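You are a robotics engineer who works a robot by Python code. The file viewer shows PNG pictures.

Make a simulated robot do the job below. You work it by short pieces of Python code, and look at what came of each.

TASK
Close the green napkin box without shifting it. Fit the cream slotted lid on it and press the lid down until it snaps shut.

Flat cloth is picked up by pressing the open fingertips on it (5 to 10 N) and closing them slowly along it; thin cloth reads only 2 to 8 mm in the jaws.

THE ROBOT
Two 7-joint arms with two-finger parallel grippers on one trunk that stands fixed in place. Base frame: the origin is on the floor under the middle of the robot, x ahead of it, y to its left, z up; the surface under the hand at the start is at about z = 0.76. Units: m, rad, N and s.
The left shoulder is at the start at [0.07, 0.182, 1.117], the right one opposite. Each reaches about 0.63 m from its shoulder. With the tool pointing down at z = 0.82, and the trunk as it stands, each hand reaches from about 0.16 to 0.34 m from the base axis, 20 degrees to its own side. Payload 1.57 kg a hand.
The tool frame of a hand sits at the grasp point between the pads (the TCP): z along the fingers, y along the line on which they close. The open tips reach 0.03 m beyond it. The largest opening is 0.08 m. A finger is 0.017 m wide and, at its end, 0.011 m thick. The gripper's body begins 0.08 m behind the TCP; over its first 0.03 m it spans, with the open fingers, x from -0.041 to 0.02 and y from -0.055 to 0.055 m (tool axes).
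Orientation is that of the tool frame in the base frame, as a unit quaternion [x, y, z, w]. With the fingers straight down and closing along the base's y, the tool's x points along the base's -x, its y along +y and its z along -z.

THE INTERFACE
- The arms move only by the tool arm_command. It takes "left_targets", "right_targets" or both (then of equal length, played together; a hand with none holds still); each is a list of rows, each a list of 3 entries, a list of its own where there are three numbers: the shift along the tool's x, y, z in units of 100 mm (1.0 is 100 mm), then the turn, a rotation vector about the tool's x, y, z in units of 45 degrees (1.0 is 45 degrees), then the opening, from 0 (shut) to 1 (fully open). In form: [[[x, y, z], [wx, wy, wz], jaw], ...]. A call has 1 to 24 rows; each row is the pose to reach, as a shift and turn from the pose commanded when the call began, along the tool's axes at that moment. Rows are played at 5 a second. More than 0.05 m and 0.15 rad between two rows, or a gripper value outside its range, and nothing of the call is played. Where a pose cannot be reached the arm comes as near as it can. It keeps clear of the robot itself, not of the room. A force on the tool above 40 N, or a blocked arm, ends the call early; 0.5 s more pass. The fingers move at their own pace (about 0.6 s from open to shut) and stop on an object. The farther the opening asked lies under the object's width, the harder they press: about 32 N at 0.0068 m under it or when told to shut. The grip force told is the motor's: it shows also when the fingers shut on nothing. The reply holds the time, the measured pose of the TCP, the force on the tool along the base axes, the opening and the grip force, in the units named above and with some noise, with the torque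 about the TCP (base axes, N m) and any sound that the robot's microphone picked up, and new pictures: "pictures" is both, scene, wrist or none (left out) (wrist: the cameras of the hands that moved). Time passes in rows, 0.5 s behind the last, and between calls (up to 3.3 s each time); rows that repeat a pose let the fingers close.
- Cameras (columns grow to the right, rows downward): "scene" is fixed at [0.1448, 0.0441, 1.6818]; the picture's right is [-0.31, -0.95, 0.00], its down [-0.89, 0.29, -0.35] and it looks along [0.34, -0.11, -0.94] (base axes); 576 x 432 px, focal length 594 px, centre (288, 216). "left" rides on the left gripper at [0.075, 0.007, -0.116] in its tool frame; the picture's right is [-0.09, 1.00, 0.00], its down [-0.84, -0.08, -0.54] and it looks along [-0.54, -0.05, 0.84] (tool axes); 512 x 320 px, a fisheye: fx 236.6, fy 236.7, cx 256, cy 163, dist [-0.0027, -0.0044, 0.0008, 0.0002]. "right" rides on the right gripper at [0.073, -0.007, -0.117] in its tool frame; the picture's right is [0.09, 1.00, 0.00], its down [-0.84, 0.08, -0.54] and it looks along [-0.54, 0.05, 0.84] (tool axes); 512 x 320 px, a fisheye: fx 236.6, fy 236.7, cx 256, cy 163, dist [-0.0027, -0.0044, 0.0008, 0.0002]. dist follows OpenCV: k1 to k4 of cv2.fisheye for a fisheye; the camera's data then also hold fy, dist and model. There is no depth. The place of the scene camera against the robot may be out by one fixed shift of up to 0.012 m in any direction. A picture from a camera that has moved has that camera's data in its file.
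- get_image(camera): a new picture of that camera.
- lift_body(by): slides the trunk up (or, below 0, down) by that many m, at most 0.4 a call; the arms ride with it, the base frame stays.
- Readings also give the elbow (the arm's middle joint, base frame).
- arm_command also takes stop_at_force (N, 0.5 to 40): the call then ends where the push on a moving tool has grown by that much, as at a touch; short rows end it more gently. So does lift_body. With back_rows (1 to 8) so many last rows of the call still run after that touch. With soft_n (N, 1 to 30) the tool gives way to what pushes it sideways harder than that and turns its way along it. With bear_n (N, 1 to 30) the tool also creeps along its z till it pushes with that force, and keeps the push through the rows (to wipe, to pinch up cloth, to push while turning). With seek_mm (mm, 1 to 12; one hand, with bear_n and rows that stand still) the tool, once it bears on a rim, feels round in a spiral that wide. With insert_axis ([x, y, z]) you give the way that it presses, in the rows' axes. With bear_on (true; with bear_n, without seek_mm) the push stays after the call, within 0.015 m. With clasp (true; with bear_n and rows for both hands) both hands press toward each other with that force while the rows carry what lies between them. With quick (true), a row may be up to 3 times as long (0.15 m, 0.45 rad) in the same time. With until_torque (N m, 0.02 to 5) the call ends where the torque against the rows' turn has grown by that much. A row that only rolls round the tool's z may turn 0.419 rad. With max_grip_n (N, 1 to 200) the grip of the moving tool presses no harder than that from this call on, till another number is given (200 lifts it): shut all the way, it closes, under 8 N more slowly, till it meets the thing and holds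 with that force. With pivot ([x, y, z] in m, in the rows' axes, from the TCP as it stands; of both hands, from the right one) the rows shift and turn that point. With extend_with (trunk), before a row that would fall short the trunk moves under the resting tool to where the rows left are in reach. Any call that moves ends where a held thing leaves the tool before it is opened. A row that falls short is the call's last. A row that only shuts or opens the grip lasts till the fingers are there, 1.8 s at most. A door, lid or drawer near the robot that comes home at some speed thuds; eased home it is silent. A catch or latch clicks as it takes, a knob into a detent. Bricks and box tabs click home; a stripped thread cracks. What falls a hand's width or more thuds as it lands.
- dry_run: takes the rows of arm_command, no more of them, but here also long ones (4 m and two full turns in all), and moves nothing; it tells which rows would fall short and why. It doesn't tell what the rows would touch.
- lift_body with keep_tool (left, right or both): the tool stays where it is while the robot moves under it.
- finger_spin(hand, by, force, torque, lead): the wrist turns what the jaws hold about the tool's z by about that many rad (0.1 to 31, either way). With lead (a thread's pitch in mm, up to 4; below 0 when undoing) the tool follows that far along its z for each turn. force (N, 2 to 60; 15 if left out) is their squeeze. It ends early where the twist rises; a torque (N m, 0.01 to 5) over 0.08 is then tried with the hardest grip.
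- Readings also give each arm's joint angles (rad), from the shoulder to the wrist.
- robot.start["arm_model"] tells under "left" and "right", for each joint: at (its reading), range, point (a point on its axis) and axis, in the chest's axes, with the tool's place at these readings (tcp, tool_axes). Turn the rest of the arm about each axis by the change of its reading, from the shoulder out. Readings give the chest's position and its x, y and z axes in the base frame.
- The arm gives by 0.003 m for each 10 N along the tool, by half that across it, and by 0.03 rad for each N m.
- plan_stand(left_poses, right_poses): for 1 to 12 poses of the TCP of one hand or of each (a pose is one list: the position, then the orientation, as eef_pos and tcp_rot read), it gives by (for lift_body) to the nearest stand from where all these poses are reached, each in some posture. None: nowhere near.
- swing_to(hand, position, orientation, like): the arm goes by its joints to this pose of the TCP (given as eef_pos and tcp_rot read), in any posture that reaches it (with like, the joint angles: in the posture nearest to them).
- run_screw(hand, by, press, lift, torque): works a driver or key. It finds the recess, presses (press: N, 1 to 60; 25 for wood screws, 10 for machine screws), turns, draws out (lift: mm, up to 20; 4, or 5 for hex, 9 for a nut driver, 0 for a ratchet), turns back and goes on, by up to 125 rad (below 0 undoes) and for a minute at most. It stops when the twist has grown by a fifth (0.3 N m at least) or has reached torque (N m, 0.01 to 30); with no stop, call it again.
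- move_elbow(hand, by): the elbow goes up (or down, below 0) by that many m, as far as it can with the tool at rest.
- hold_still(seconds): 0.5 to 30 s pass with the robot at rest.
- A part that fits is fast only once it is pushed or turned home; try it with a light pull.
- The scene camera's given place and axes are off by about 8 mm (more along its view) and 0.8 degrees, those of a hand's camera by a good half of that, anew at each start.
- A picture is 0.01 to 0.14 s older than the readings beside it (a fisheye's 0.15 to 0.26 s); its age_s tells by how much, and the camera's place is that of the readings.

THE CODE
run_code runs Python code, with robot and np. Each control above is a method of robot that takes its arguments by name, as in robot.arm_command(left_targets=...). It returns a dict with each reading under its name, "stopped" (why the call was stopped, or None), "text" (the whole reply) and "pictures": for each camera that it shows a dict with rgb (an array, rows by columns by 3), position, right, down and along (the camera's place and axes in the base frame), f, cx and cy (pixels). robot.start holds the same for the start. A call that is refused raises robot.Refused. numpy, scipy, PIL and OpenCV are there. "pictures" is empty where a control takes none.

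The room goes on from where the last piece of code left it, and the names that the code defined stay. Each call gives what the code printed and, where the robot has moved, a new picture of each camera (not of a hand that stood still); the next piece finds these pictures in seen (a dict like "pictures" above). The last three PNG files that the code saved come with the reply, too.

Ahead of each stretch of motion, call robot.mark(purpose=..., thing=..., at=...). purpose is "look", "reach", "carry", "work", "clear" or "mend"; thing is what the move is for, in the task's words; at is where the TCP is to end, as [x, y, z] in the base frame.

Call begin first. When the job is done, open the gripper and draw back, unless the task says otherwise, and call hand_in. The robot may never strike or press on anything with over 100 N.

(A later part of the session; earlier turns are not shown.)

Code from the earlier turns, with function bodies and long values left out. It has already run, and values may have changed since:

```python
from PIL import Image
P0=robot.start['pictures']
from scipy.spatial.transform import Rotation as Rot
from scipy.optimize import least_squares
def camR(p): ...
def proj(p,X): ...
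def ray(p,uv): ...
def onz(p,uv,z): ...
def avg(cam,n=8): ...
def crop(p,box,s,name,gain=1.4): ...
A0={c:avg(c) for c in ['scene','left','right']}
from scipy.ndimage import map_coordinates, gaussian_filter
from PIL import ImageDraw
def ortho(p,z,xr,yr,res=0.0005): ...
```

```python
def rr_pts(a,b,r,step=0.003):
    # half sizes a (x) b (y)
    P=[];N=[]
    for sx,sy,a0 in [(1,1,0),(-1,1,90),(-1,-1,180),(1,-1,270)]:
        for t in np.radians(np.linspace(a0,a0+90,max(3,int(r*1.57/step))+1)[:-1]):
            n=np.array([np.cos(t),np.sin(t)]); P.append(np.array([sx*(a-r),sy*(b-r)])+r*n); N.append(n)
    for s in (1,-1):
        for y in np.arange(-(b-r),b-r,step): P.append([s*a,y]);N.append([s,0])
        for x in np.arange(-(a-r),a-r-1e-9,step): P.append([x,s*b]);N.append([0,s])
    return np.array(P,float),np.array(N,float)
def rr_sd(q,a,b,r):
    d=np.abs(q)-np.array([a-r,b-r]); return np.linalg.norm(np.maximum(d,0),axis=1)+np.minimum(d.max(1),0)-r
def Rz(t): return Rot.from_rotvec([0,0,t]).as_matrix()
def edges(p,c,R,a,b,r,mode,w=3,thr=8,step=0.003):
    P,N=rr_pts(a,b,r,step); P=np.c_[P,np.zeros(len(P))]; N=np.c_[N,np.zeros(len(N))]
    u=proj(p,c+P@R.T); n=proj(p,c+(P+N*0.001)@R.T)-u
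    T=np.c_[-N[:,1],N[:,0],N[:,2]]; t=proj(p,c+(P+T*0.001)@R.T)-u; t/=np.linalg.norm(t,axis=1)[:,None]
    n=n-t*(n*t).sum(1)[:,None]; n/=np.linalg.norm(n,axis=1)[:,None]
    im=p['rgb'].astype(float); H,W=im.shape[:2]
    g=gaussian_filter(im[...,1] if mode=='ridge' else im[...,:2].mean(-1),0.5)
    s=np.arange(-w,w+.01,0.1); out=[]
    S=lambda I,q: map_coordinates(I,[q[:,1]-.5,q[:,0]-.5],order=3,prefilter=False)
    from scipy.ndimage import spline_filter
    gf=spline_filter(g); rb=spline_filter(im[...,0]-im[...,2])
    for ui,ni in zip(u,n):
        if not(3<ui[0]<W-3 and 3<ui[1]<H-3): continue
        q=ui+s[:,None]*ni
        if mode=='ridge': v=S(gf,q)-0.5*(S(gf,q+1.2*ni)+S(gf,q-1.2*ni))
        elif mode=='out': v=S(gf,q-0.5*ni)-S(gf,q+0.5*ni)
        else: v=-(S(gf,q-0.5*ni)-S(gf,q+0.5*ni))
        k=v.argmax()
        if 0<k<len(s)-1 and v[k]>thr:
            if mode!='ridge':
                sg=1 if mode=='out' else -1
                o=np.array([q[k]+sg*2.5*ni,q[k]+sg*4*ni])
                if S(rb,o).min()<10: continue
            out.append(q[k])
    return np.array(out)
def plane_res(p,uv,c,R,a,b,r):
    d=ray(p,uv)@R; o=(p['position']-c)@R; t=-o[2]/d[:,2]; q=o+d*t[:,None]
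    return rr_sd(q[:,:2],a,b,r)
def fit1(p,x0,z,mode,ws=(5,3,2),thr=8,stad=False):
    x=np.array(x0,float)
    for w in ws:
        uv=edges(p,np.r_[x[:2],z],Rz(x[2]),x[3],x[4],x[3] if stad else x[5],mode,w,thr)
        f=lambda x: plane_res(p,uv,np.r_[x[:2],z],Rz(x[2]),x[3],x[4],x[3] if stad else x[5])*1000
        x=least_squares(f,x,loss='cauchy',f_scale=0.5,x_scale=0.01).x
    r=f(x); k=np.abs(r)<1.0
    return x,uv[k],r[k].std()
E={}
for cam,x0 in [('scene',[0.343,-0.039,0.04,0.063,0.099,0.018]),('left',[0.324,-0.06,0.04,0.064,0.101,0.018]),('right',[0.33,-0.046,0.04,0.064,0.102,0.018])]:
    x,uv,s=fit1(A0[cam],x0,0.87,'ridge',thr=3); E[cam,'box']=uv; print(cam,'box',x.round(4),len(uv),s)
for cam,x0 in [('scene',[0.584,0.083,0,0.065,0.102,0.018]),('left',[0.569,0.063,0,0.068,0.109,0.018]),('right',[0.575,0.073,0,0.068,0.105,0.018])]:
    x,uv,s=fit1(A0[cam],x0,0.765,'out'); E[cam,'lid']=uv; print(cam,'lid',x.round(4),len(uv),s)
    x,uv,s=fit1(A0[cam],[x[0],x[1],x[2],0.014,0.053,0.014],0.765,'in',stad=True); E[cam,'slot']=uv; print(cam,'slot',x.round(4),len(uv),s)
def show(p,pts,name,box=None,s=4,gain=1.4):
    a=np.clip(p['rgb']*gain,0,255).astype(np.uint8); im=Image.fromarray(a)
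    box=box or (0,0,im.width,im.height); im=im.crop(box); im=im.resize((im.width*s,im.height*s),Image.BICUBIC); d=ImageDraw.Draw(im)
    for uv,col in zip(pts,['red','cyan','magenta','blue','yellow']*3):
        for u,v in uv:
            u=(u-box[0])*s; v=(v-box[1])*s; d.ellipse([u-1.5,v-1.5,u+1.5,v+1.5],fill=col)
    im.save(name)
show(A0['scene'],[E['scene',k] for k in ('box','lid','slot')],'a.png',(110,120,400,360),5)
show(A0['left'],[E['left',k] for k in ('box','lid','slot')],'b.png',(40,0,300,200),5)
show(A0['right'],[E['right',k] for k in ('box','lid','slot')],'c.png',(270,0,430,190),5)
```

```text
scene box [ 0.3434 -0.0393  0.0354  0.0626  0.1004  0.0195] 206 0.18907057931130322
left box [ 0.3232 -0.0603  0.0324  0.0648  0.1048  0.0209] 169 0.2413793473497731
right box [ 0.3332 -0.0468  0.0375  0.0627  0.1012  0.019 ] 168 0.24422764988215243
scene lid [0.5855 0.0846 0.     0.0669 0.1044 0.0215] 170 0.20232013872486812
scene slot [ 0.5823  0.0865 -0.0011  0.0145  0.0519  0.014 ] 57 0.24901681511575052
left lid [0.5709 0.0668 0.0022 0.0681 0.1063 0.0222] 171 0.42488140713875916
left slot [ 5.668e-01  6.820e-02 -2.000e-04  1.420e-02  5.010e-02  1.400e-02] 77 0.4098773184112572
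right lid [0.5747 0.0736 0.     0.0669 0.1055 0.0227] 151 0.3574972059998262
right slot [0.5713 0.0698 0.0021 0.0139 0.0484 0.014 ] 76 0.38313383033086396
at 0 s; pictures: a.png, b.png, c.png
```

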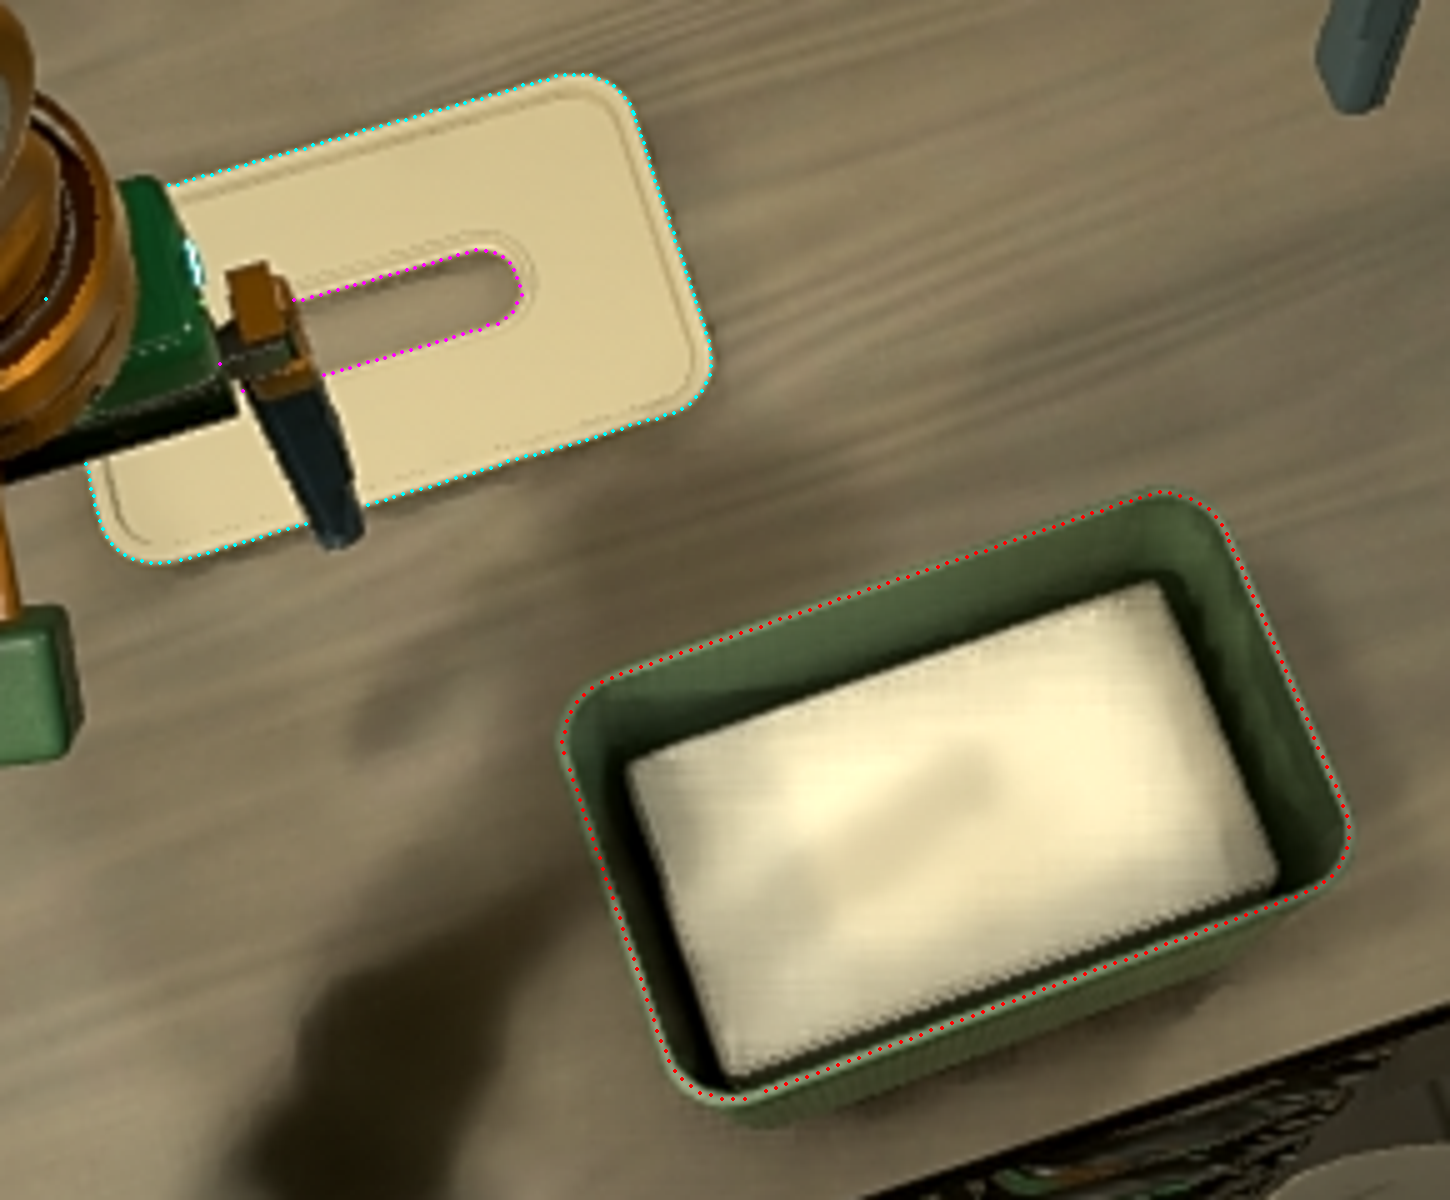

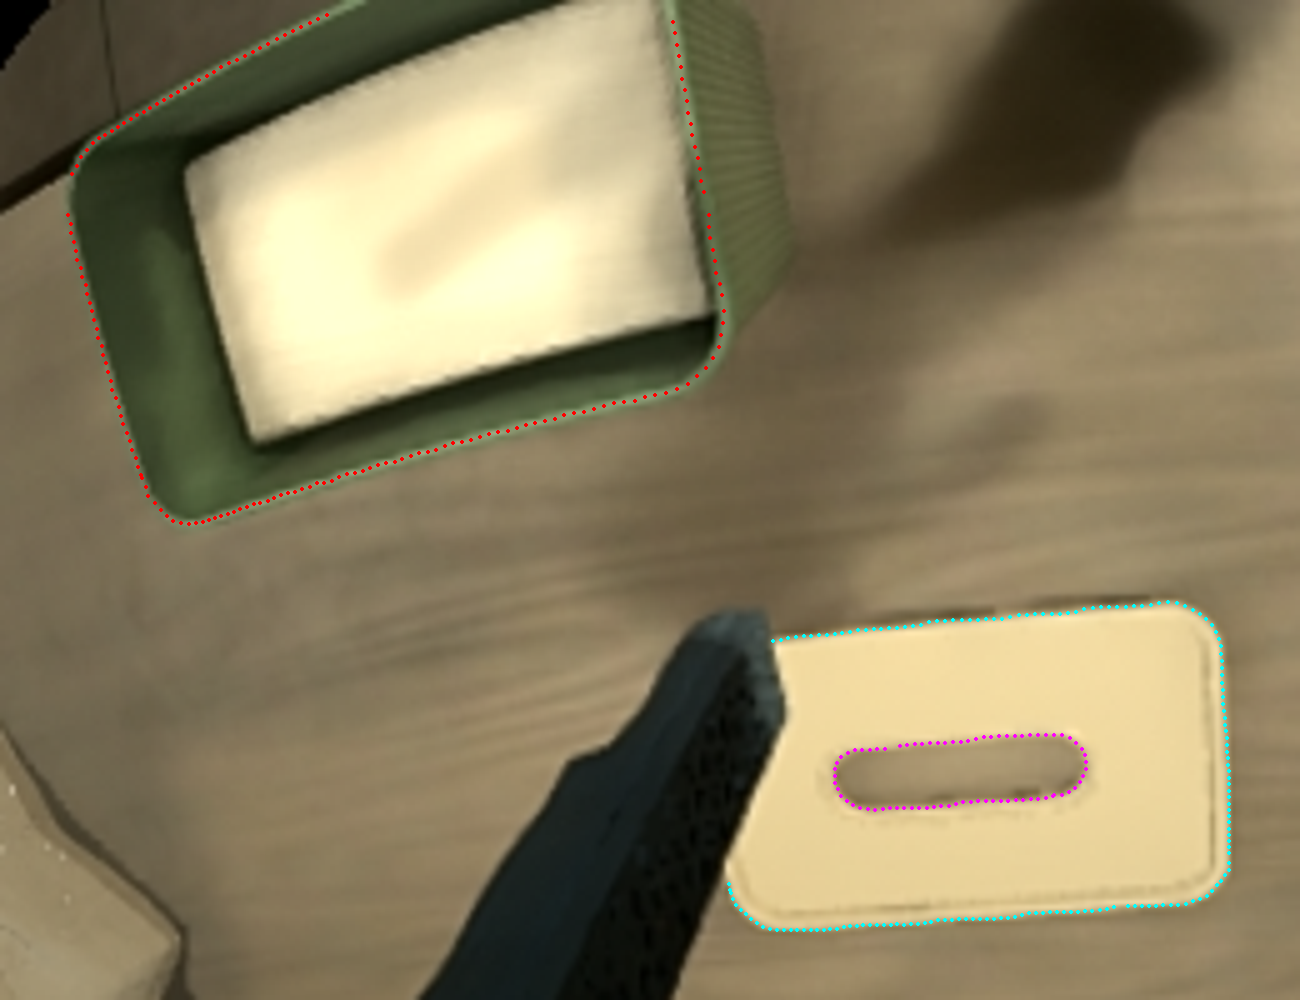

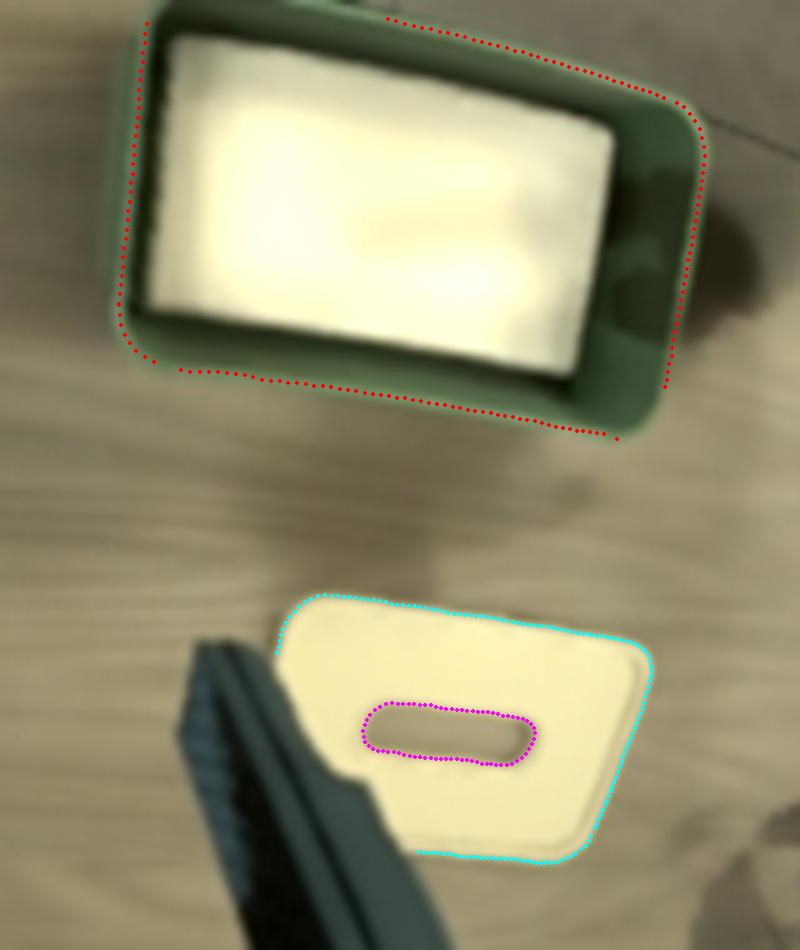

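```python
def corr(p,e):
    q=dict(p); R=camR(p); u,_,vt=np.linalg.svd(R); R=u@vt
    q['position']=p['position']+R@e[:3]; R=R@Rot.from_rotvec(e[3:]).as_matrix()
    q['right'],q['down'],q['along']=R.T; return q
ez=np.array([0,0,1.])
def lid_res(p,uv,c,R,g,kind):
    if kind=='lid':
        return np.minimum(plane_res(p,uv,c,R,g['la'],g['lb'],g['lr']),plane_res(p,uv,c-R[:,2]*g['lt'],R,g['la'],g['lb'],g['lr']))
    c=c-R[:,2]*g['sd']
    return np.maximum(plane_res(p,uv,c,R,g['sa'],g['sb'],g['sa']),plane_res(p,uv,c-R[:,2]*g['st'],R,g['sa'],g['sb'],g['sa']))
G=dict(bx=0.33,by=-0.05,bz=0.88,bt=0.035,ba=0.062,bb=0.1,br=0.02,lx=0.57,ly=0.07,lz=0.775,lth=0,la=0.065,lb=0.103,lr=0.021,lt=0.004,sd=0.006,st=0.003,sa=0.015,sb=0.05)
keys=list(G)
def f(x):
    g=dict(zip(keys,x)); e=x[len(keys):].reshape(3,6); r=[]
    for cam,ee in zip(['scene','left','right'],e):
        p=corr(A0[cam],ee)
        r.append(plane_res(p,E[cam,'box'],np.array([g['bx'],g['by'],g['bz']]),Rz(g['bt']),g['ba'],g['bb'],g['br'])/0.001)
        for k in('lid','slot'): r.append(lid_res(p,E[cam,k],np.array([g['lx'],g['ly'],g['lz']]),Rz(g['lth']),g,k)/0.001)
        r.append(ee/(np.array([.008,.008,.012,.01,.01,.01]) if cam=='scene' else np.array([.003,.003,.004,.006,.006,.006])))
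    return np.concatenate(r)
s=least_squares(f,np.r_[list(G.values()),np.zeros(18)],x_scale=0.01)
sd=np.sqrt(np.diag(np.linalg.inv(s.jac.T@s.jac)))
for k,v,d in zip(keys,s.x,sd): print(k,round(v,4),round(d,4))
G=dict(zip(keys,s.x)); CE=dict(zip(['scene','left','right'],s.x[len(keys):].reshape(3,6))); print(CE)
Rdown=np.diag([-1.,1,-1])
def Ry(t): return Rot.from_rotvec([0,t,0]).as_matrix()
def Rx(t): return Rot.from_rotvec([t,0,0]).as_matrix()
def pose(p,R): return list(p)+list(Rot.from_matrix(R).as_quat())
for name,pp,yaw in [('long',[0.528,0.07,0.792],90),('long',[0.528,0.07,0.792],-90),('short',[0.565,0.146,0.79],0)]:
  for t in [0,5,10,15,20,25,30,35]:
    R=Ry(-np.radians(t))@Rz(np.radians(yaw))@Rdown
    p=np.array(pp)-0.03*ez-R[:,2]*0.03
    try: print(name,yaw,t,robot.plan_stand(left_poses=[pose(p,R)])['text'])
    except Exception as ex: print(ex)
```

```text
bx 0.3288 0.0024
by -0.0508 0.0022
bz 0.8844 0.0046
bt 0.0371 0.0039
ba 0.0607 0.0007
bb 0.0979 0.0011
br 0.019 0.0005
lx 0.5651 0.0038
ly 0.068 0.0027
lz 0.7773 0.0059
lth 0.0037 0.004
la 0.0646 0.0008
lb 0.1018 0.0012
lr 0.021 0.0005
lt 0.0027 0.001
sd 0.0094 0.0006
st -0.0041 0.0012
sa 0.015 0.0004
sb 0.0494 0.0006
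{'scene': array([ 0.00379113,  0.00587778,  0.00666105, -0.00147702,  0.01447241,
       -0.00352983]), 'left': array([-0.00341718,  0.00208675,  0.00580823,  0.00306586,  0.00465557,
       -0.00277907]), 'right': array([ 0.00424209, -0.00049376, -0.00541511,  0.00284491, -0.00665638,
       -0.00344582])}
long 90 0 by: None
long 90 5 by: None
long 90 10 by: None
long 90 15 by: None
long 90 20 by: -0.1
long 90 25 by: -0.1
long 90 30 by: -0.1
long 90 35 by: -0.1
long -90 0 by: None
long -90 5 by: None
long -90 10 by: None
long -90 15 by: None
long -90 20 by: -0.1
long -90 25 by: -0.1
long -90 30 by: -0.1
long -90 35 by: -0.1
short 0 0 by: None
short 0 5 by: None
short 0 10 by: None
short 0 15 by: None
short 0 20 by: None
short 0 25 by: -0.1
short 0 30 by: -0.1
short 0 35 by: -0.1
at 0 s; pictures: scene
```

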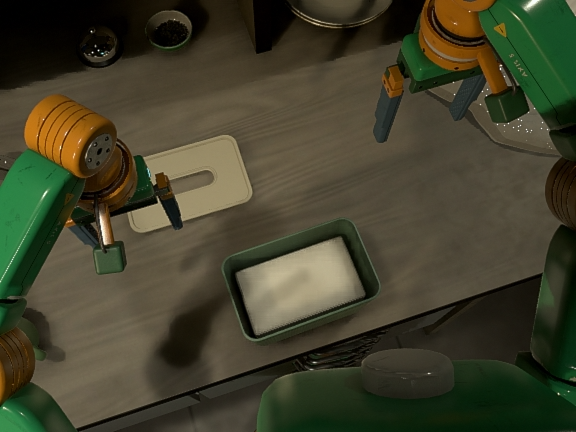

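```python
for t in [22,23,24,25,27,30]:
    R=Ry(-np.radians(t))@Rdown
    pg=np.array([0.568,0.144,0.766])-R[:,2]*0.03
    Rb=Rz(0.034)@R
    pb=np.array([0.329,0.025,0.875])-R[:,2]*0.03
    print(t,[robot.plan_stand(left_poses=L)['text'] for L in ([pose(pg,R)],[pose(pb,Rb)],[pose(pg,R),pose(pg+[0,0,.04],R),pose(pb,Rb),pose(pb+[0,0,.04],Rb)])])
# fingertip shape
S0=robot.start
def tool(r,h='left'): return np.array(r[h+'_eef_pos']),Rot.from_quat(r[h+'_tcp_rot']).as_matrix()
for h,pts in [('left',{0.04:[(947,340),(947,398),(1085,705),(1140,690)],-0.04:[(578,372),(591,428),(470,735),(395,730)]}),('right',{0.04:[(928,390),(919,438)],-0.04:[(582,362),(583,415)]})]:
    p0,R0=tool(S0,h)
    for p in (A0[h],corr(A0[h],CE[h])):
      o=(p['position']-p0)@R0
      for y,uv in pts.items():
        d=ray(p,np.array(uv)/3)@R0; print(h,y,(o+d*((y-o[1])/d[:,1])[:,None]).round(4).tolist())
crop(A0['left'],(140,100,380,200),6,'a.png',3)
crop(A0['scene'],(360,55,490,155),10,'b.png',3)
crop(A0['right'],(440,120,512,200),12,'c.png',2)
```

```text
22 ['by: None', 'by: 0.0', 'by: None']
23 ['by: None', 'by: 0.0', 'by: None']
24 ['by: None', 'by: 0.0', 'by: None']
25 ['by: -0.1', 'by: 0.0', 'by: -0.1']
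27 ['by: -0.1', 'by: 0.0', 'by: -0.1']
30 ['by: -0.1', 'by: 0.0', 'by: -0.1']
left 0.04 [[0.0195, 0.04, 0.0206], [0.0064, 0.04, 0.0194], [0.0062, 0.04, -0.0656], [0.0197, 0.04, -0.0751]]
left -0.04 [[0.018, -0.04, 0.0244], [0.0038, -0.04, 0.0245], [0.0029, -0.04, -0.0621], [0.018, -0.04, -0.0736]]
left 0.04 [[0.0102, 0.04, 0.0377], [-0.0039, 0.04, 0.0362], [-0.0049, 0.04, -0.0565], [0.0098, 0.04, -0.0669]]
left -0.04 [[0.0174, -0.04, 0.0187], [0.0041, -0.04, 0.019], [0.0034, -0.04, -0.062], [0.0174, -0.04, -0.0728]]
right 0.04 [[0.0047, 0.04, 0.0388], [-0.0082, 0.04, 0.0376]]
right -0.04 [[0.0132, -0.04, 0.0192], [0.0008, -0.04, 0.0186]]
right 0.04 [[0.0128, 0.04, 0.0257], [0.0006, 0.04, 0.0246]]
right -0.04 [[0.0124, -0.04, 0.0257], [-0.0009, -0.04, 0.0251]]
at 0 s; pictures: scene, a.png, b.png, c.png
```

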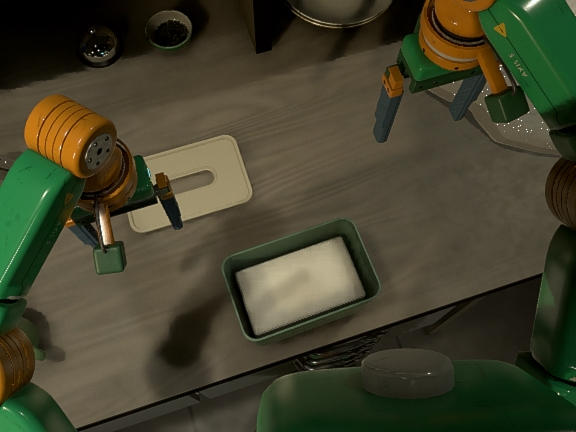

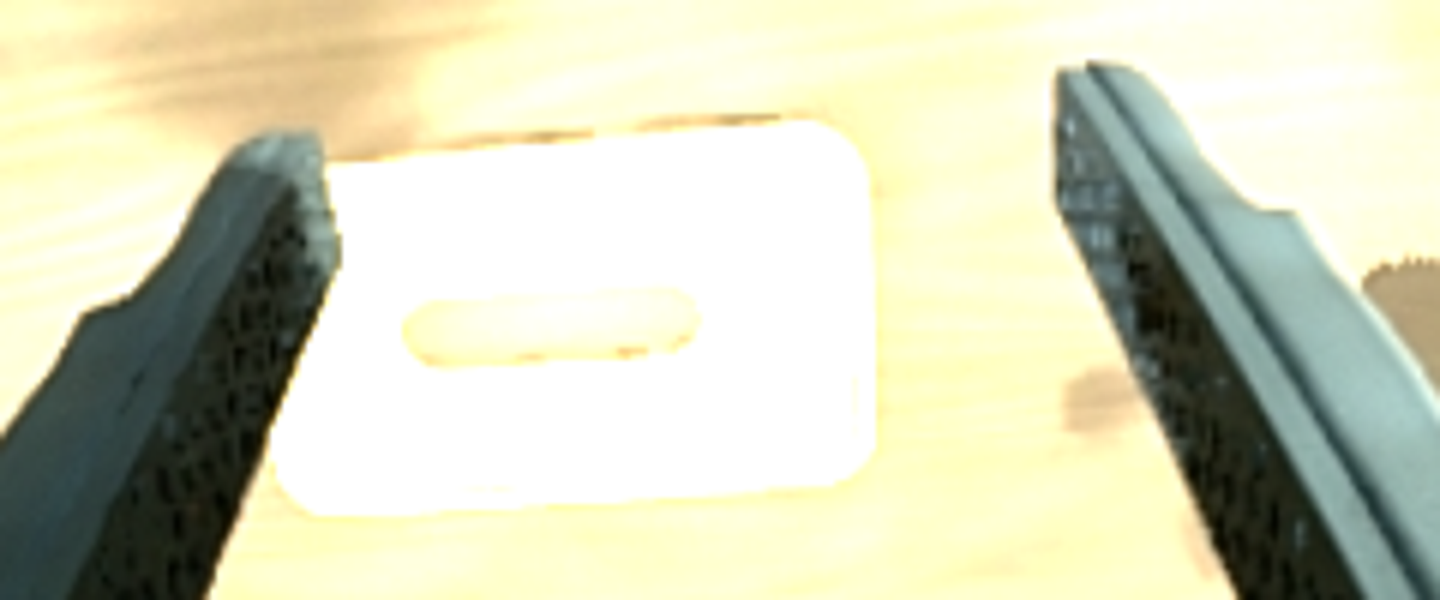

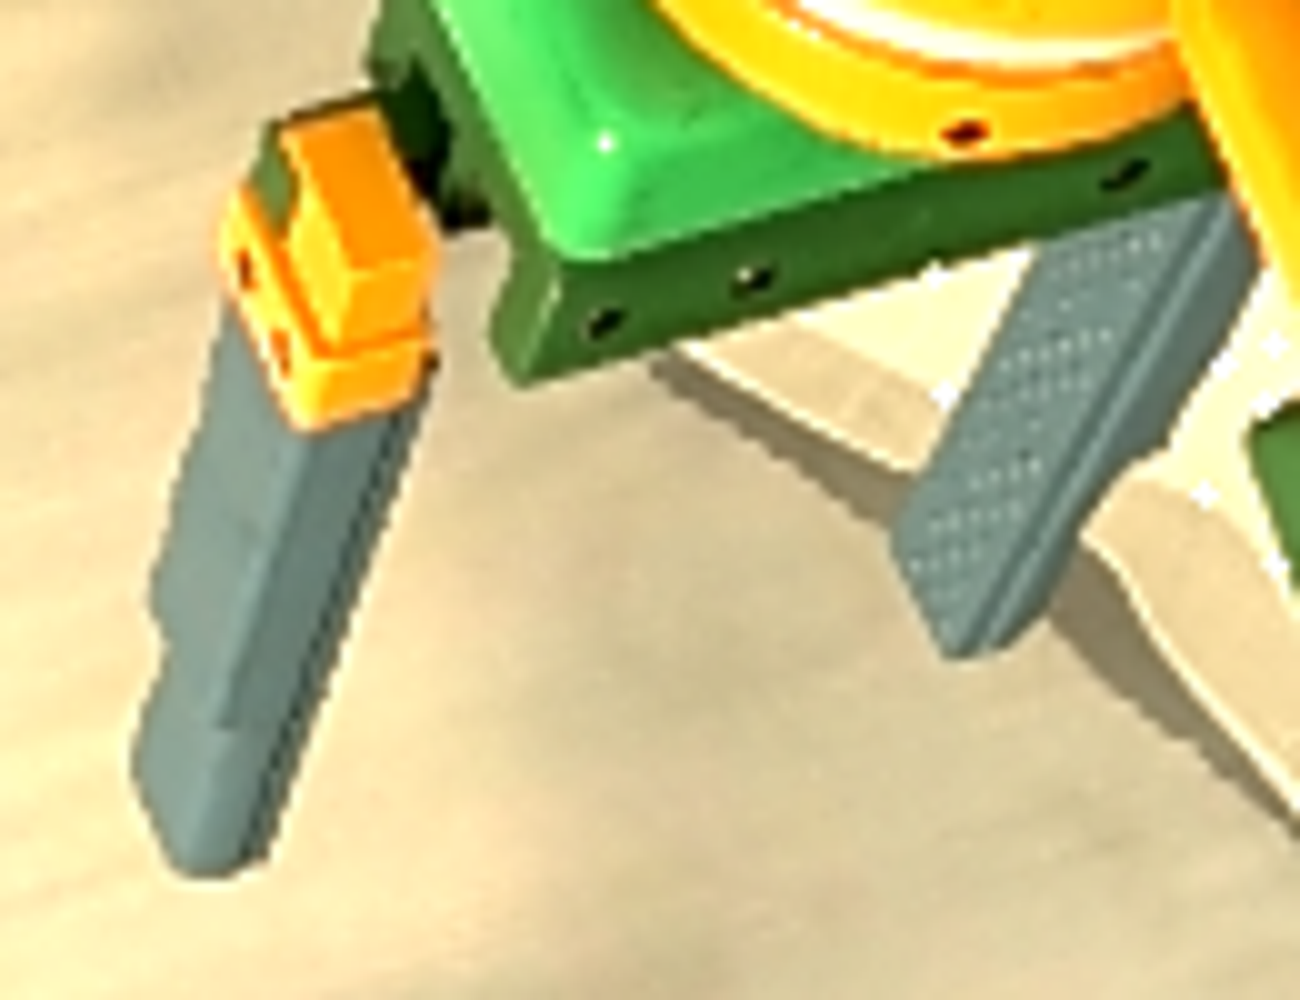

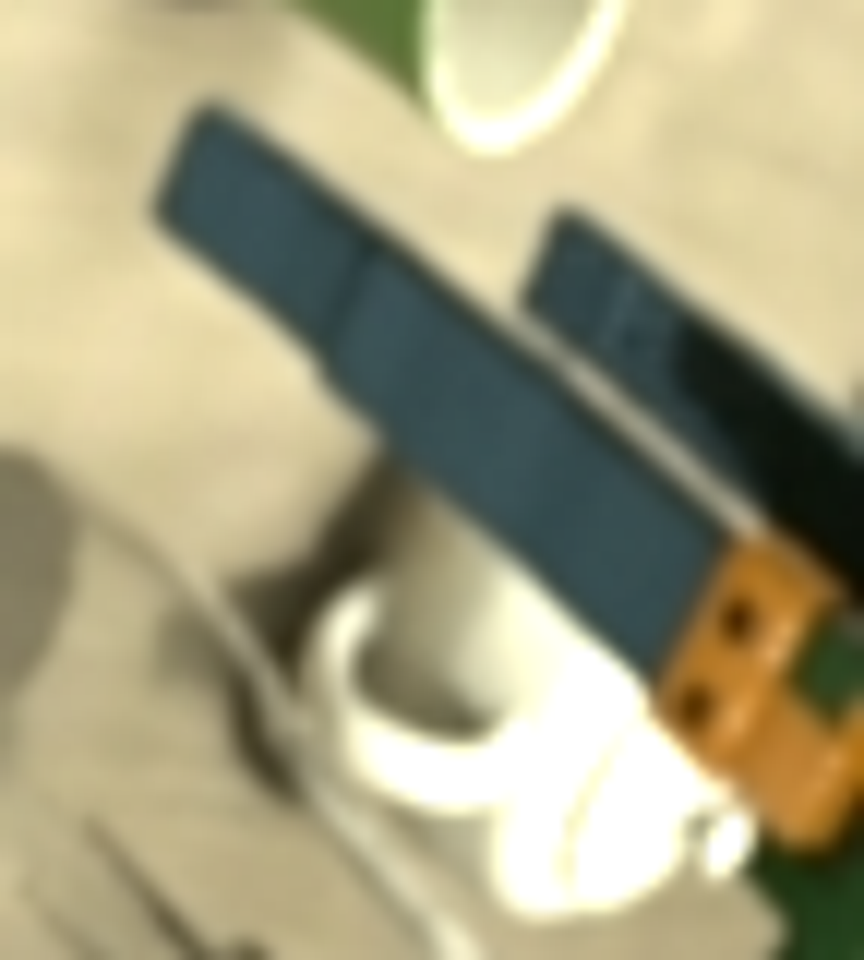

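```python
robot.mark(purpose='reach',thing='cream slotted lid',at=[0.552,0.144,0.792])
r1=robot.lift_body(by=-0.11); print(r1['text'])
A1={c:avg(c) for c in ['scene','left','right']}
print(A1['left']['position'],A1['right']['position'],A1['scene']['position'])
```

```text
t: 1.9
left_eef_pos: [0.4108, 0.1302, 0.9357]
left_tcp_rot: [-0.001, 1.0, 0.0, 0.0]
left_wrist_force: [0.5, 0.2, 0.2]
left_torque: [0.01, 0.0, 0.03]
left_finger_gap: 0.08
left_finger_force: 0.1
left_joint angles: [1.906, 0.45, -1.473, 1.243, -1.354, 1.894, -2.3]
left_elbow: [0.2669, 0.2562, 1.077]
right_eef_pos: [0.4079, -0.2046, 1.0152]
right_tcp_rot: [0.001, 1.0, 0.001, 0.0]
right_wrist_force: [0.5, 0.3, 0.4]
right_torque: [0.02, -0.01, 0.01]
right_finger_gap: 0.0799
right_finger_force: 0.1
right_joint angles: [2.248, 0.463, -1.812, 0.867, -1.147, 2.011, -2.712]
right_elbow: [0.2307, -0.2596, 1.1325]
trunk travel left (down, up): [-0.645, 0.295]
chest position: [0.0031, -0.0007, 1.0091]
chest axes: [[1.0, 0.0, -0.003], [0.0, 1.0, 0.0002], [0.003, -0.0002, 1.0]]
[0.3348 0.1368 1.0529] [ 0.3329 -0.2116  1.1315] [0.1448 0.0441 1.6818]
at 2 s; pictures: scene, right, left
```

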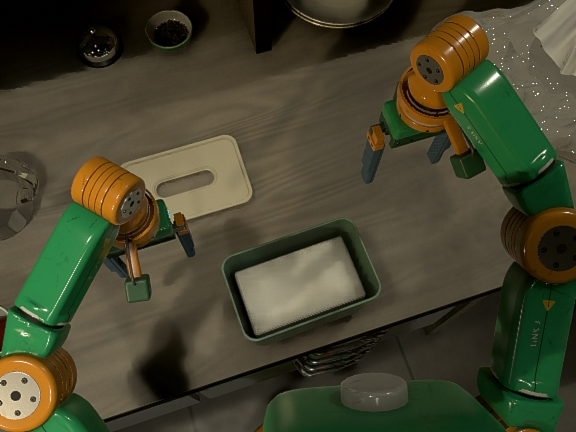

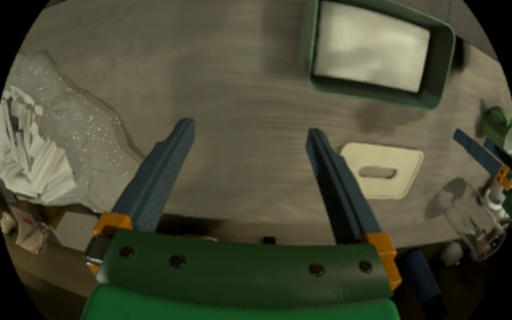

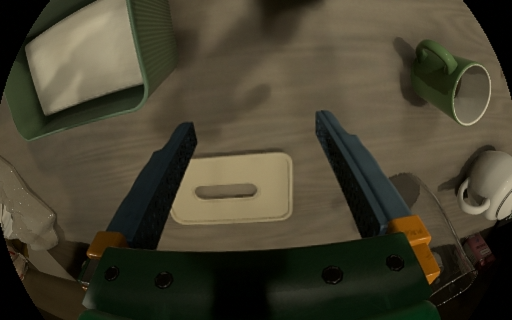

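```python
def avg(cam,n=10):
    ps=[robot.get_image(camera=cam)['pictures'][cam] for i in range(n)]
    q=dict(ps[0])
    for k in ['rgb','position','right','down','along']: q[k]=np.mean([np.array(p[k],float) for p in ps],0)
    q['psd']=np.std([p['position'] for p in ps],0); q['cam']=cam
    return q
A1={c:avg(c) for c in ['scene','left','right']}
for c in A0: A0[c]['cam']=c
print(A1['left']['position'],A1['left']['psd'],A1['left']['along'])
def boxpose(g): return np.array([g['bx'],g['by'],g['bz']]),Rz(g['bt'])
def lidpose(g): return np.array([g['lx'],g['ly'],g['lz']]),Rz(g['lth'])
def extract(p,kinds=('box','lid','slot')):
    q=corr(p,CE[p['cam']]); o={}
    if 'box' in kinds: x,o['box'],s=fit1(q,[G[k] for k in('bx','by','bt','ba','bb','br')],G['bz'],'ridge',ws=(4,3,2),thr=3); print(p['cam'],'box',x.round(4),len(o['box']),round(s,2))
    if 'lid' in kinds: x,o['lid'],s=fit1(q,[G[k] for k in('lx','ly','lth','la','lb','lr')],G['lz']-G['lt']/2,'out'); print(p['cam'],'lid',x.round(4),len(o['lid']),round(s,2))
    if 'slot' in kinds: x,o['slot'],s=fit1(q,[G[k] for k in('lx','ly','lth','sa','sb','sa')],G['lz']-G['sd']-G['st']/2,'in',stad=True); print(p['cam'],'slot',x.round(4),len(o['slot']),round(s,2))
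    return o
V=[(A0[c],{k:E[c,k] for k in('box','lid','slot')}) for c in('left','right')]+[(A1[c],extract(A1[c])) for c in A1]
TIPS={'left':([(316.2,112),(316.2,134.2),(192.8,122),(197,142.5)]),'right':np.array([(928,390),(919,438),(582,362),(583,415)])/3}
def bundle(V,verbose=True):
    global G,CE
    keys=[k for k in G]; n=len(keys)
    def f(x):
        g=dict(zip(keys,x)); e=dict(zip(['scene','left','right'],x[n:n+18].reshape(3,6))); ve=x[n+18:].reshape(-1,6); r=[]
        for (p,o),v in zip(V,ve):
            q=corr(p,e[p['cam']]+v); r.append(v/(np.array([.0006]*3+[.0015]*3) if p['cam']!='scene' else 1e-5))
            for k,uv in o.items():
                r.append((plane_res(q,uv,*boxpose(g),g['ba'],g['bb'],g['br']) if k=='box' else lid_res(q,uv,*lidpose(g),g,k))/0.001)
        for c in e: r.append(e[c]/(np.array([.008,.008,.012,.01,.01,.01]) if c=='scene' else np.array([.003,.003,.005,.006,.006,.006])))
        T=np.array([[1,1,1],[-1,1,1],[1,-1,1],[-1,-1,1]])*[g['fw'],g['fy'],g['fz']]+[g['fx'],0,0]
        for h in TIPS:
            p0,R0=tool(S0,h); r.append((proj(corr(A0[h],e[h]),p0+T@R0.T)-TIPS[h]).ravel()/1.5)
        p0,R0=tool(S0,'right'); r.append((proj(corr(A0['scene'],e['scene']),p0+T[2:]@R0.T)-[(455,120.8),(449,109)]).ravel()/1.5)
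        p0,R0=tool(S0,'left'); r.append((proj(corr(A0['right'],e['right']),p0+np.array([T[2:].mean(0),T[:2].mean(0)])@R0.T)-[(455,132.9),(485,141.2)]).ravel()/1.0)
        r.append([(g['fy']-.04)/.0005,(g['fz']-.03)/.002,g['fx']/.003])
        return np.concatenate(r)
    s=least_squares(f,np.r_[list(G.values()),np.concatenate(list(CE.values())),np.zeros(6*len(V))],x_scale=0.01)
    sd=np.sqrt(np.diag(np.linalg.pinv(s.jac.T@s.jac)))
    G=dict(zip(keys,s.x)); CE=dict(zip(['scene','left','right'],s.x[n:n+18].reshape(3,6)))
    if verbose:
        print('; '.join(f'{k} {v:.4f}±{d:.4f}' for k,v,d in zip(keys,s.x,sd))); print({k:v.round(4) for k,v in CE.items()}); print(s.x[n+18:].reshape(-1,6).round(4)); print(s.fun.std(),s.fun[-27:].round(1))
G.update(fw=0.007,fy=0.04,fz=0.03,fx=0.0)
bundle(V)
crop(A1['left'],(160,140,305,235),10,'a.png',1.3)
show(A1['left'],list(V[3][1].values()),'b.png',(0,0,320,240),4)
crop(A1['right'],(330,130,435,210),12,'c.png',1.2)
```

```text
[0.3348 0.1368 1.0529] [0.00000000e+00 0.00000000e+00 2.22044605e-16] [ 0.5385 -0.0493 -0.8412]
scene box [ 0.3287 -0.0509  0.0365  0.0608  0.0978  0.0188] 181 0.13
scene lid [0.5652 0.0683 0.0044 0.0651 0.1022 0.0206] 149 0.19
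scene slot [0.5651 0.0679 0.0058 0.0141 0.0488 0.015 ] 76 0.23
left box [ 0.3301 -0.0527  0.0373  0.0583  0.0969  0.0177] 97 0.2
left lid [0.5647 0.0669 0.0049 0.0656 0.1018 0.0201] 152 0.35
left slot [ 0.565   0.0671 -0.0023  0.0136  0.0488  0.015 ] 76 0.39
right box [ 0.3274 -0.0523  0.0382  0.0603  0.0971  0.0185] 150 0.2
right lid [0.5634 0.0668 0.0069 0.0654 0.1026 0.0223] 145 0.26
right slot [0.5633 0.0666 0.0098 0.0135 0.0473 0.015 ] 70 0.29
bx 0.3296±0.0020; by -0.0499±0.0005; bz 0.8840±0.0020; bt 0.0313±0.0023; ba 0.0607±0.0002; bb 0.0980±0.0003; br 0.0187±0.0003; lx 0.5670±0.0021; ly 0.0681±0.0007; lz 0.7763±0.0023; lth -0.0009±0.0023; la 0.0648±0.0003; lb 0.1021±0.0003; lr 0.0210±0.0003; lt 0.0023±0.0006; sd 0.0083±0.0003; st -0.0027±0.0006; sa 0.0146±0.0002; sb 0.0490±0.0002; fw 0.0075±0.0004; fy 0.0410±0.0004; fz 0.0306±0.0017; fx 0.0033±0.0019
{'scene': array([ 0.0024,  0.005 ,  0.0066, -0.0019,  0.0152,  0.0016]), 'left': array([-0.    ,  0.0041,  0.0072,  0.0039, -0.001 ,  0.0012]), 'right': array([ 0.0046,  0.0005, -0.0052,  0.0041, -0.0081,  0.0028])}
[[-0.0014 -0.0004 -0.0003 -0.0002  0.0017 -0.0002]
 [ 0.0001 -0.0007 -0.     -0.0006 -0.0009 -0.0014]
 [ 0.     -0.     -0.      0.      0.      0.    ]
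 [ 0.0012  0.0002  0.0003  0.0008 -0.002   0.0004]
 [ 0.0002  0.0009  0.0002  0.0008  0.0001  0.0007]]
0.39851408725653825 [ 0.   0.4 -0.2 -0.8  0.3  1.   0.5  0.3 -0.5 -1.2 -1.   0.3 -0.1 -0.9
  0.2 -0.2 -0.7 -0.1 -0.3  0.3  2.4  1.5 -0.8  0.2  2.   0.3  1.1]
at 2 s; pictures: a.png, b.png, c.png
```

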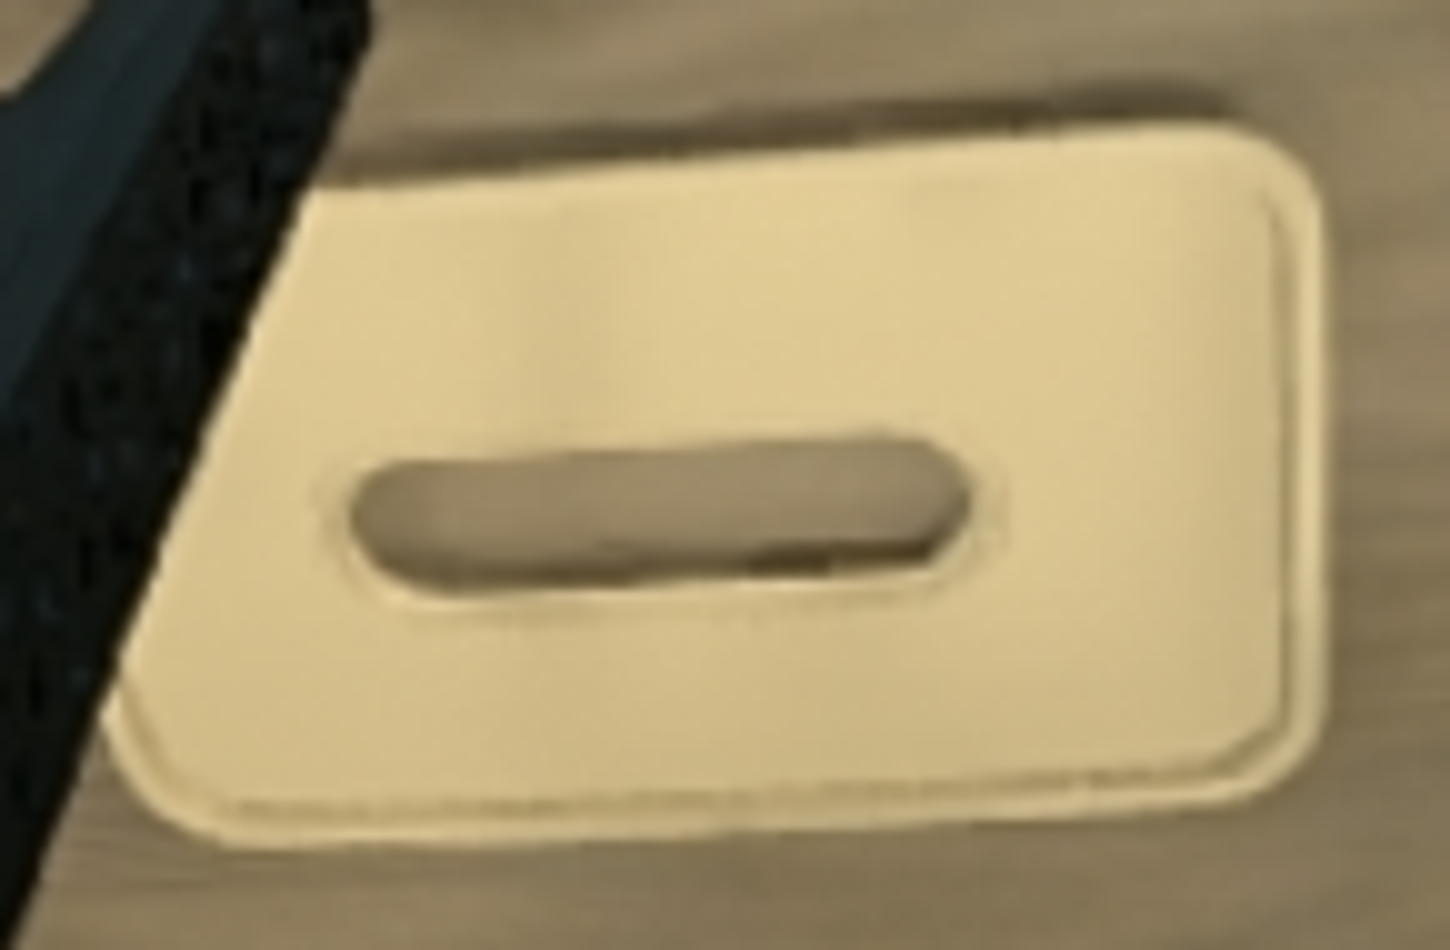

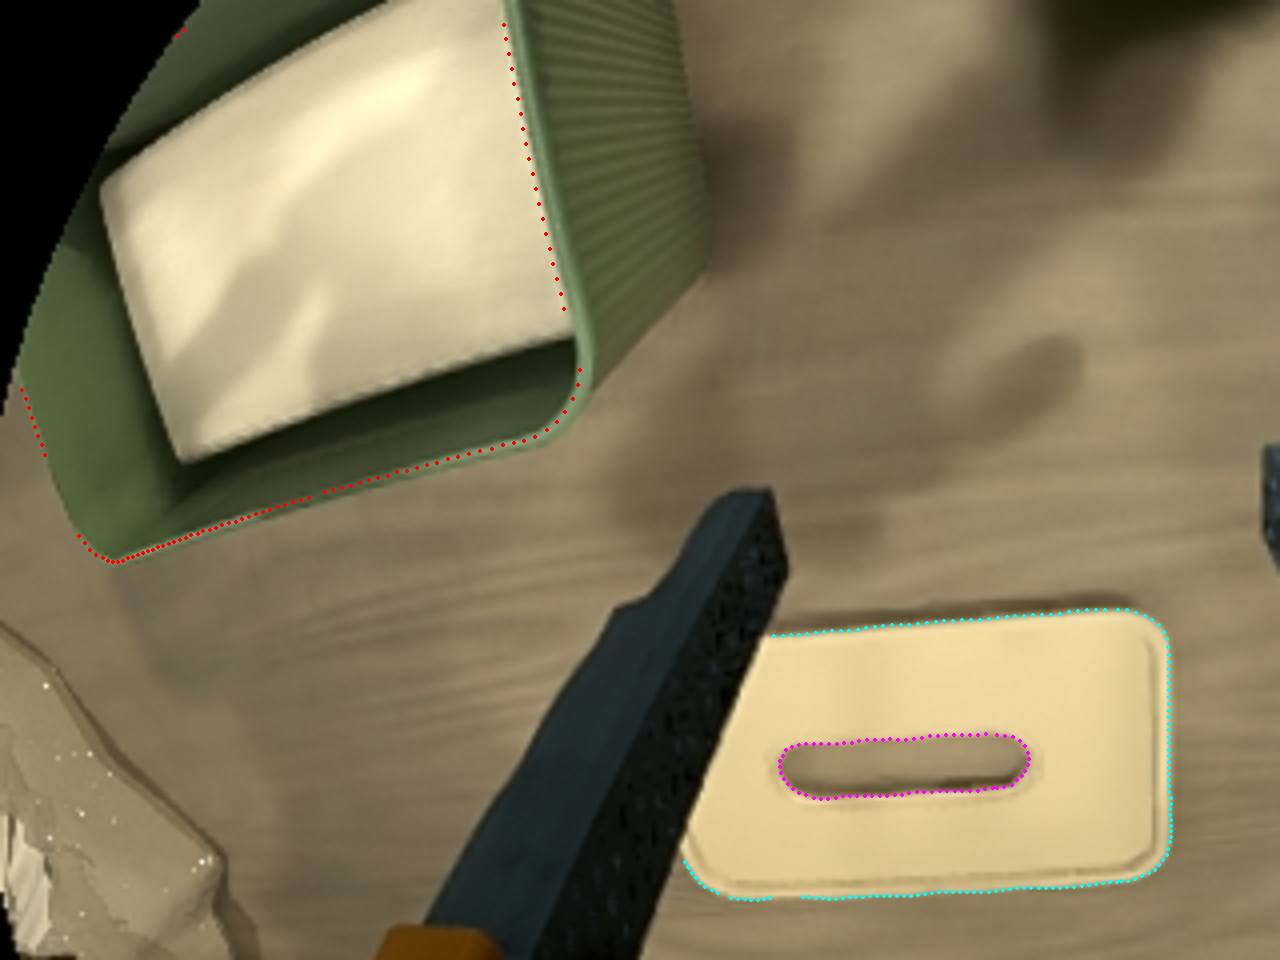

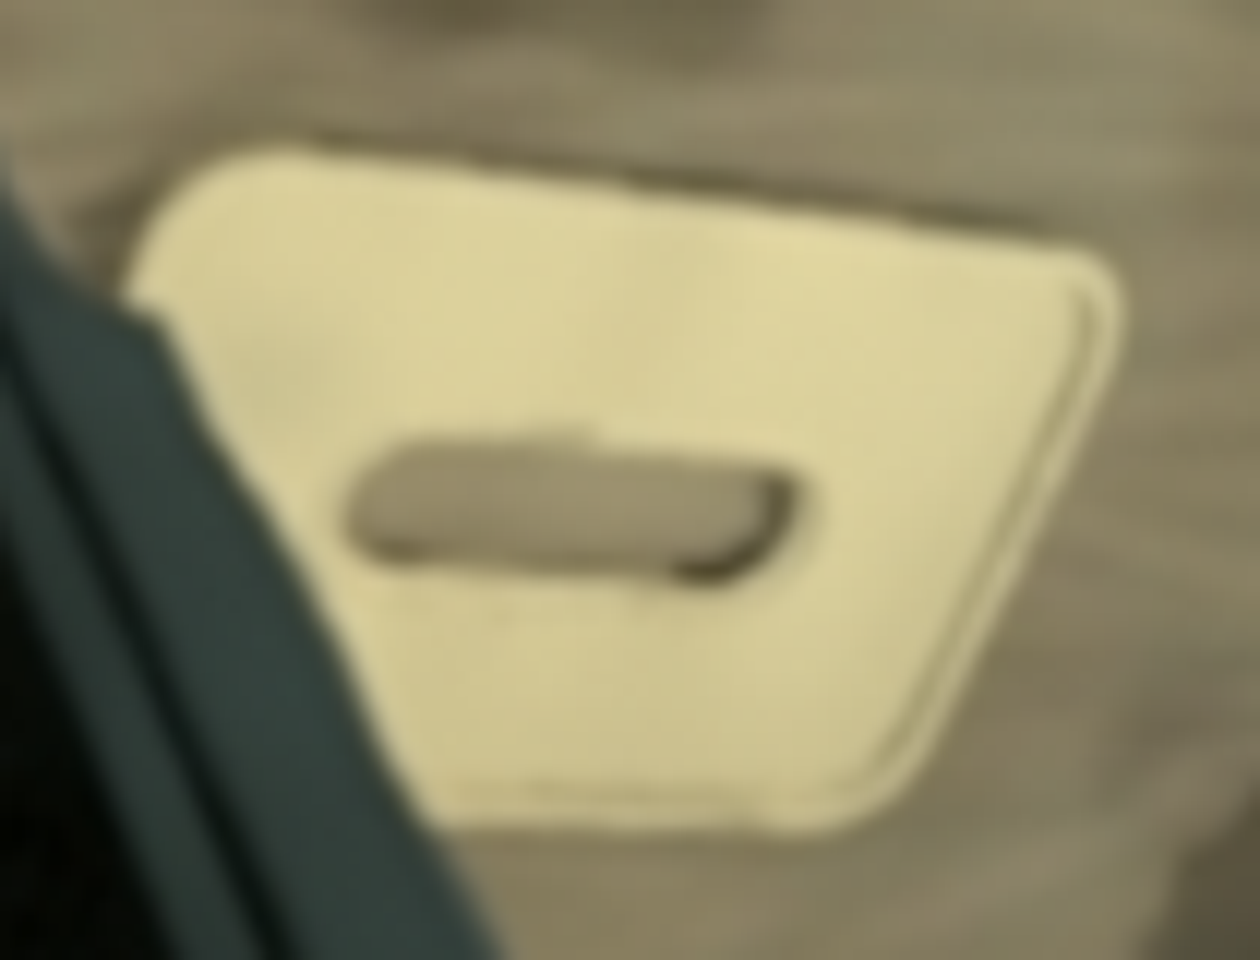

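```python
uv=V[3][1]['box']; V[3][1]['box']=uv[uv[:,1]>85]
bundle(V)
from scipy.spatial.transform import Slerp
CMD={'left':(np.array([0.4105,0.130,0.9352]),Rz(0.002)@Rdown)}
def rows_from(poses,jaws,h='left'):
    p0,R0=CMD[h]
    return [[((p-p0)@R0/0.1).tolist(),(Rot.from_matrix(R0.T@R).as_rotvec()/(np.pi/4)).tolist(),float(j)] for (p,R),j in zip(poses,jaws)]
def path(ctrl,R1,n,h='left',ease=True):
    from math import comb
    p0,R0=CMD[h]; C=[p0]+[np.array(c,float) for c in ctrl]; m=len(C)-1
    sl=Slerp([0,1],Rot.from_matrix([R0,R1])); out=[]
    for t in np.arange(1,n+1)/n:
        s=0.5*t+0.5*(3*t*t-2*t**3) if ease else t
        out.append((sum(comb(m,i)*s**i*(1-s)**(m-i)*C[i] for i in range(m+1)),sl(min(s,1)).as_matrix()))
    return out
def go(poses,jaws,h='left',**kw):
    if np.isscalar(jaws): jaws=[jaws]*len(poses)
    r=robot.arm_command(**{h+'_targets':rows_from(poses,jaws,h)},**kw)
    CMD[h]=poses[-1] if not r['stopped'] else tool(r,h)
    print(r['text']); p,R=tool(r,h); print('err',(p-poses[-1][0]).round(4),Rot.from_matrix(R@poses[-1][1].T).as_rotvec().round(4)); return r
for t in [21,22,23,24,25,26]:
    Rg=Ry(-np.radians(t))@Rdown
    pg=np.array([0.569,0.143,0.764])-Rg[:,2]*0.03
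    ps=path([[0.50,0.14,0.90],pg+[-0.008,0,0.04]],Rg,8)+[(pg,Rg)]
    print(t,pg,robot.dry_run(left_targets=rows_from(ps,[0.85]*9))['text'])
```

```text
bx 0.3297±0.0020; by -0.0495±0.0005; bz 0.8832±0.0020; bt 0.0315±0.0024; ba 0.0610±0.0002; bb 0.0982±0.0003; br 0.0190±0.0003; lx 0.5678±0.0021; ly 0.0683±0.0008; lz 0.7753±0.0023; lth -0.0013±0.0023; la 0.0650±0.0003; lb 0.1023±0.0003; lr 0.0211±0.0003; lt 0.0022±0.0006; sd 0.0083±0.0003; st -0.0028±0.0006; sa 0.0146±0.0002; sb 0.0491±0.0002; fw 0.0075±0.0004; fy 0.0410±0.0004; fz 0.0306±0.0017; fx 0.0032±0.0019
{'scene': array([ 0.0007,  0.0059,  0.0052, -0.0008,  0.0168,  0.0019]), 'left': array([-0.0004,  0.004 ,  0.0075,  0.0034,  0.0009,  0.0016]), 'right': array([ 0.0048,  0.0007, -0.0056,  0.0041, -0.0095,  0.0026])}
[[-0.0006 -0.0003 -0.0004 -0.0002 -0.0001  0.0004]
 [ 0.0002 -0.0006 -0.0001 -0.0005 -0.0009 -0.0013]
 [ 0.      0.     -0.      0.      0.      0.    ]
 [ 0.0004  0.0001  0.0004  0.0007 -0.     -0.0002]
 [ 0.0001  0.0009  0.0002  0.0007  0.      0.0006]]
0.3628486565277405 [ 0.1  0.4 -0.2 -0.7  0.3  1.   0.4  0.4 -0.6 -1.2 -1.1  0.3  0.  -0.9
  0.3 -0.2 -0.6 -0.2 -0.2  0.3  2.4  1.5 -0.8  0.2  2.   0.3  1.1]
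21 [0.55824896 0.143      0.79200741] every row is in reach
22 [0.5577618  0.143      0.79181552] every row is in reach
23 [0.55727807 0.143      0.79161515] every row is in reach
24 [0.5567979  0.143      0.79140636] every row is in reach
25 [0.55632145 0.143      0.79118923] every row is in reach
26 [0.55584887 0.143      0.79096382] every row is in reach
at 2 s; pictures: scene
```

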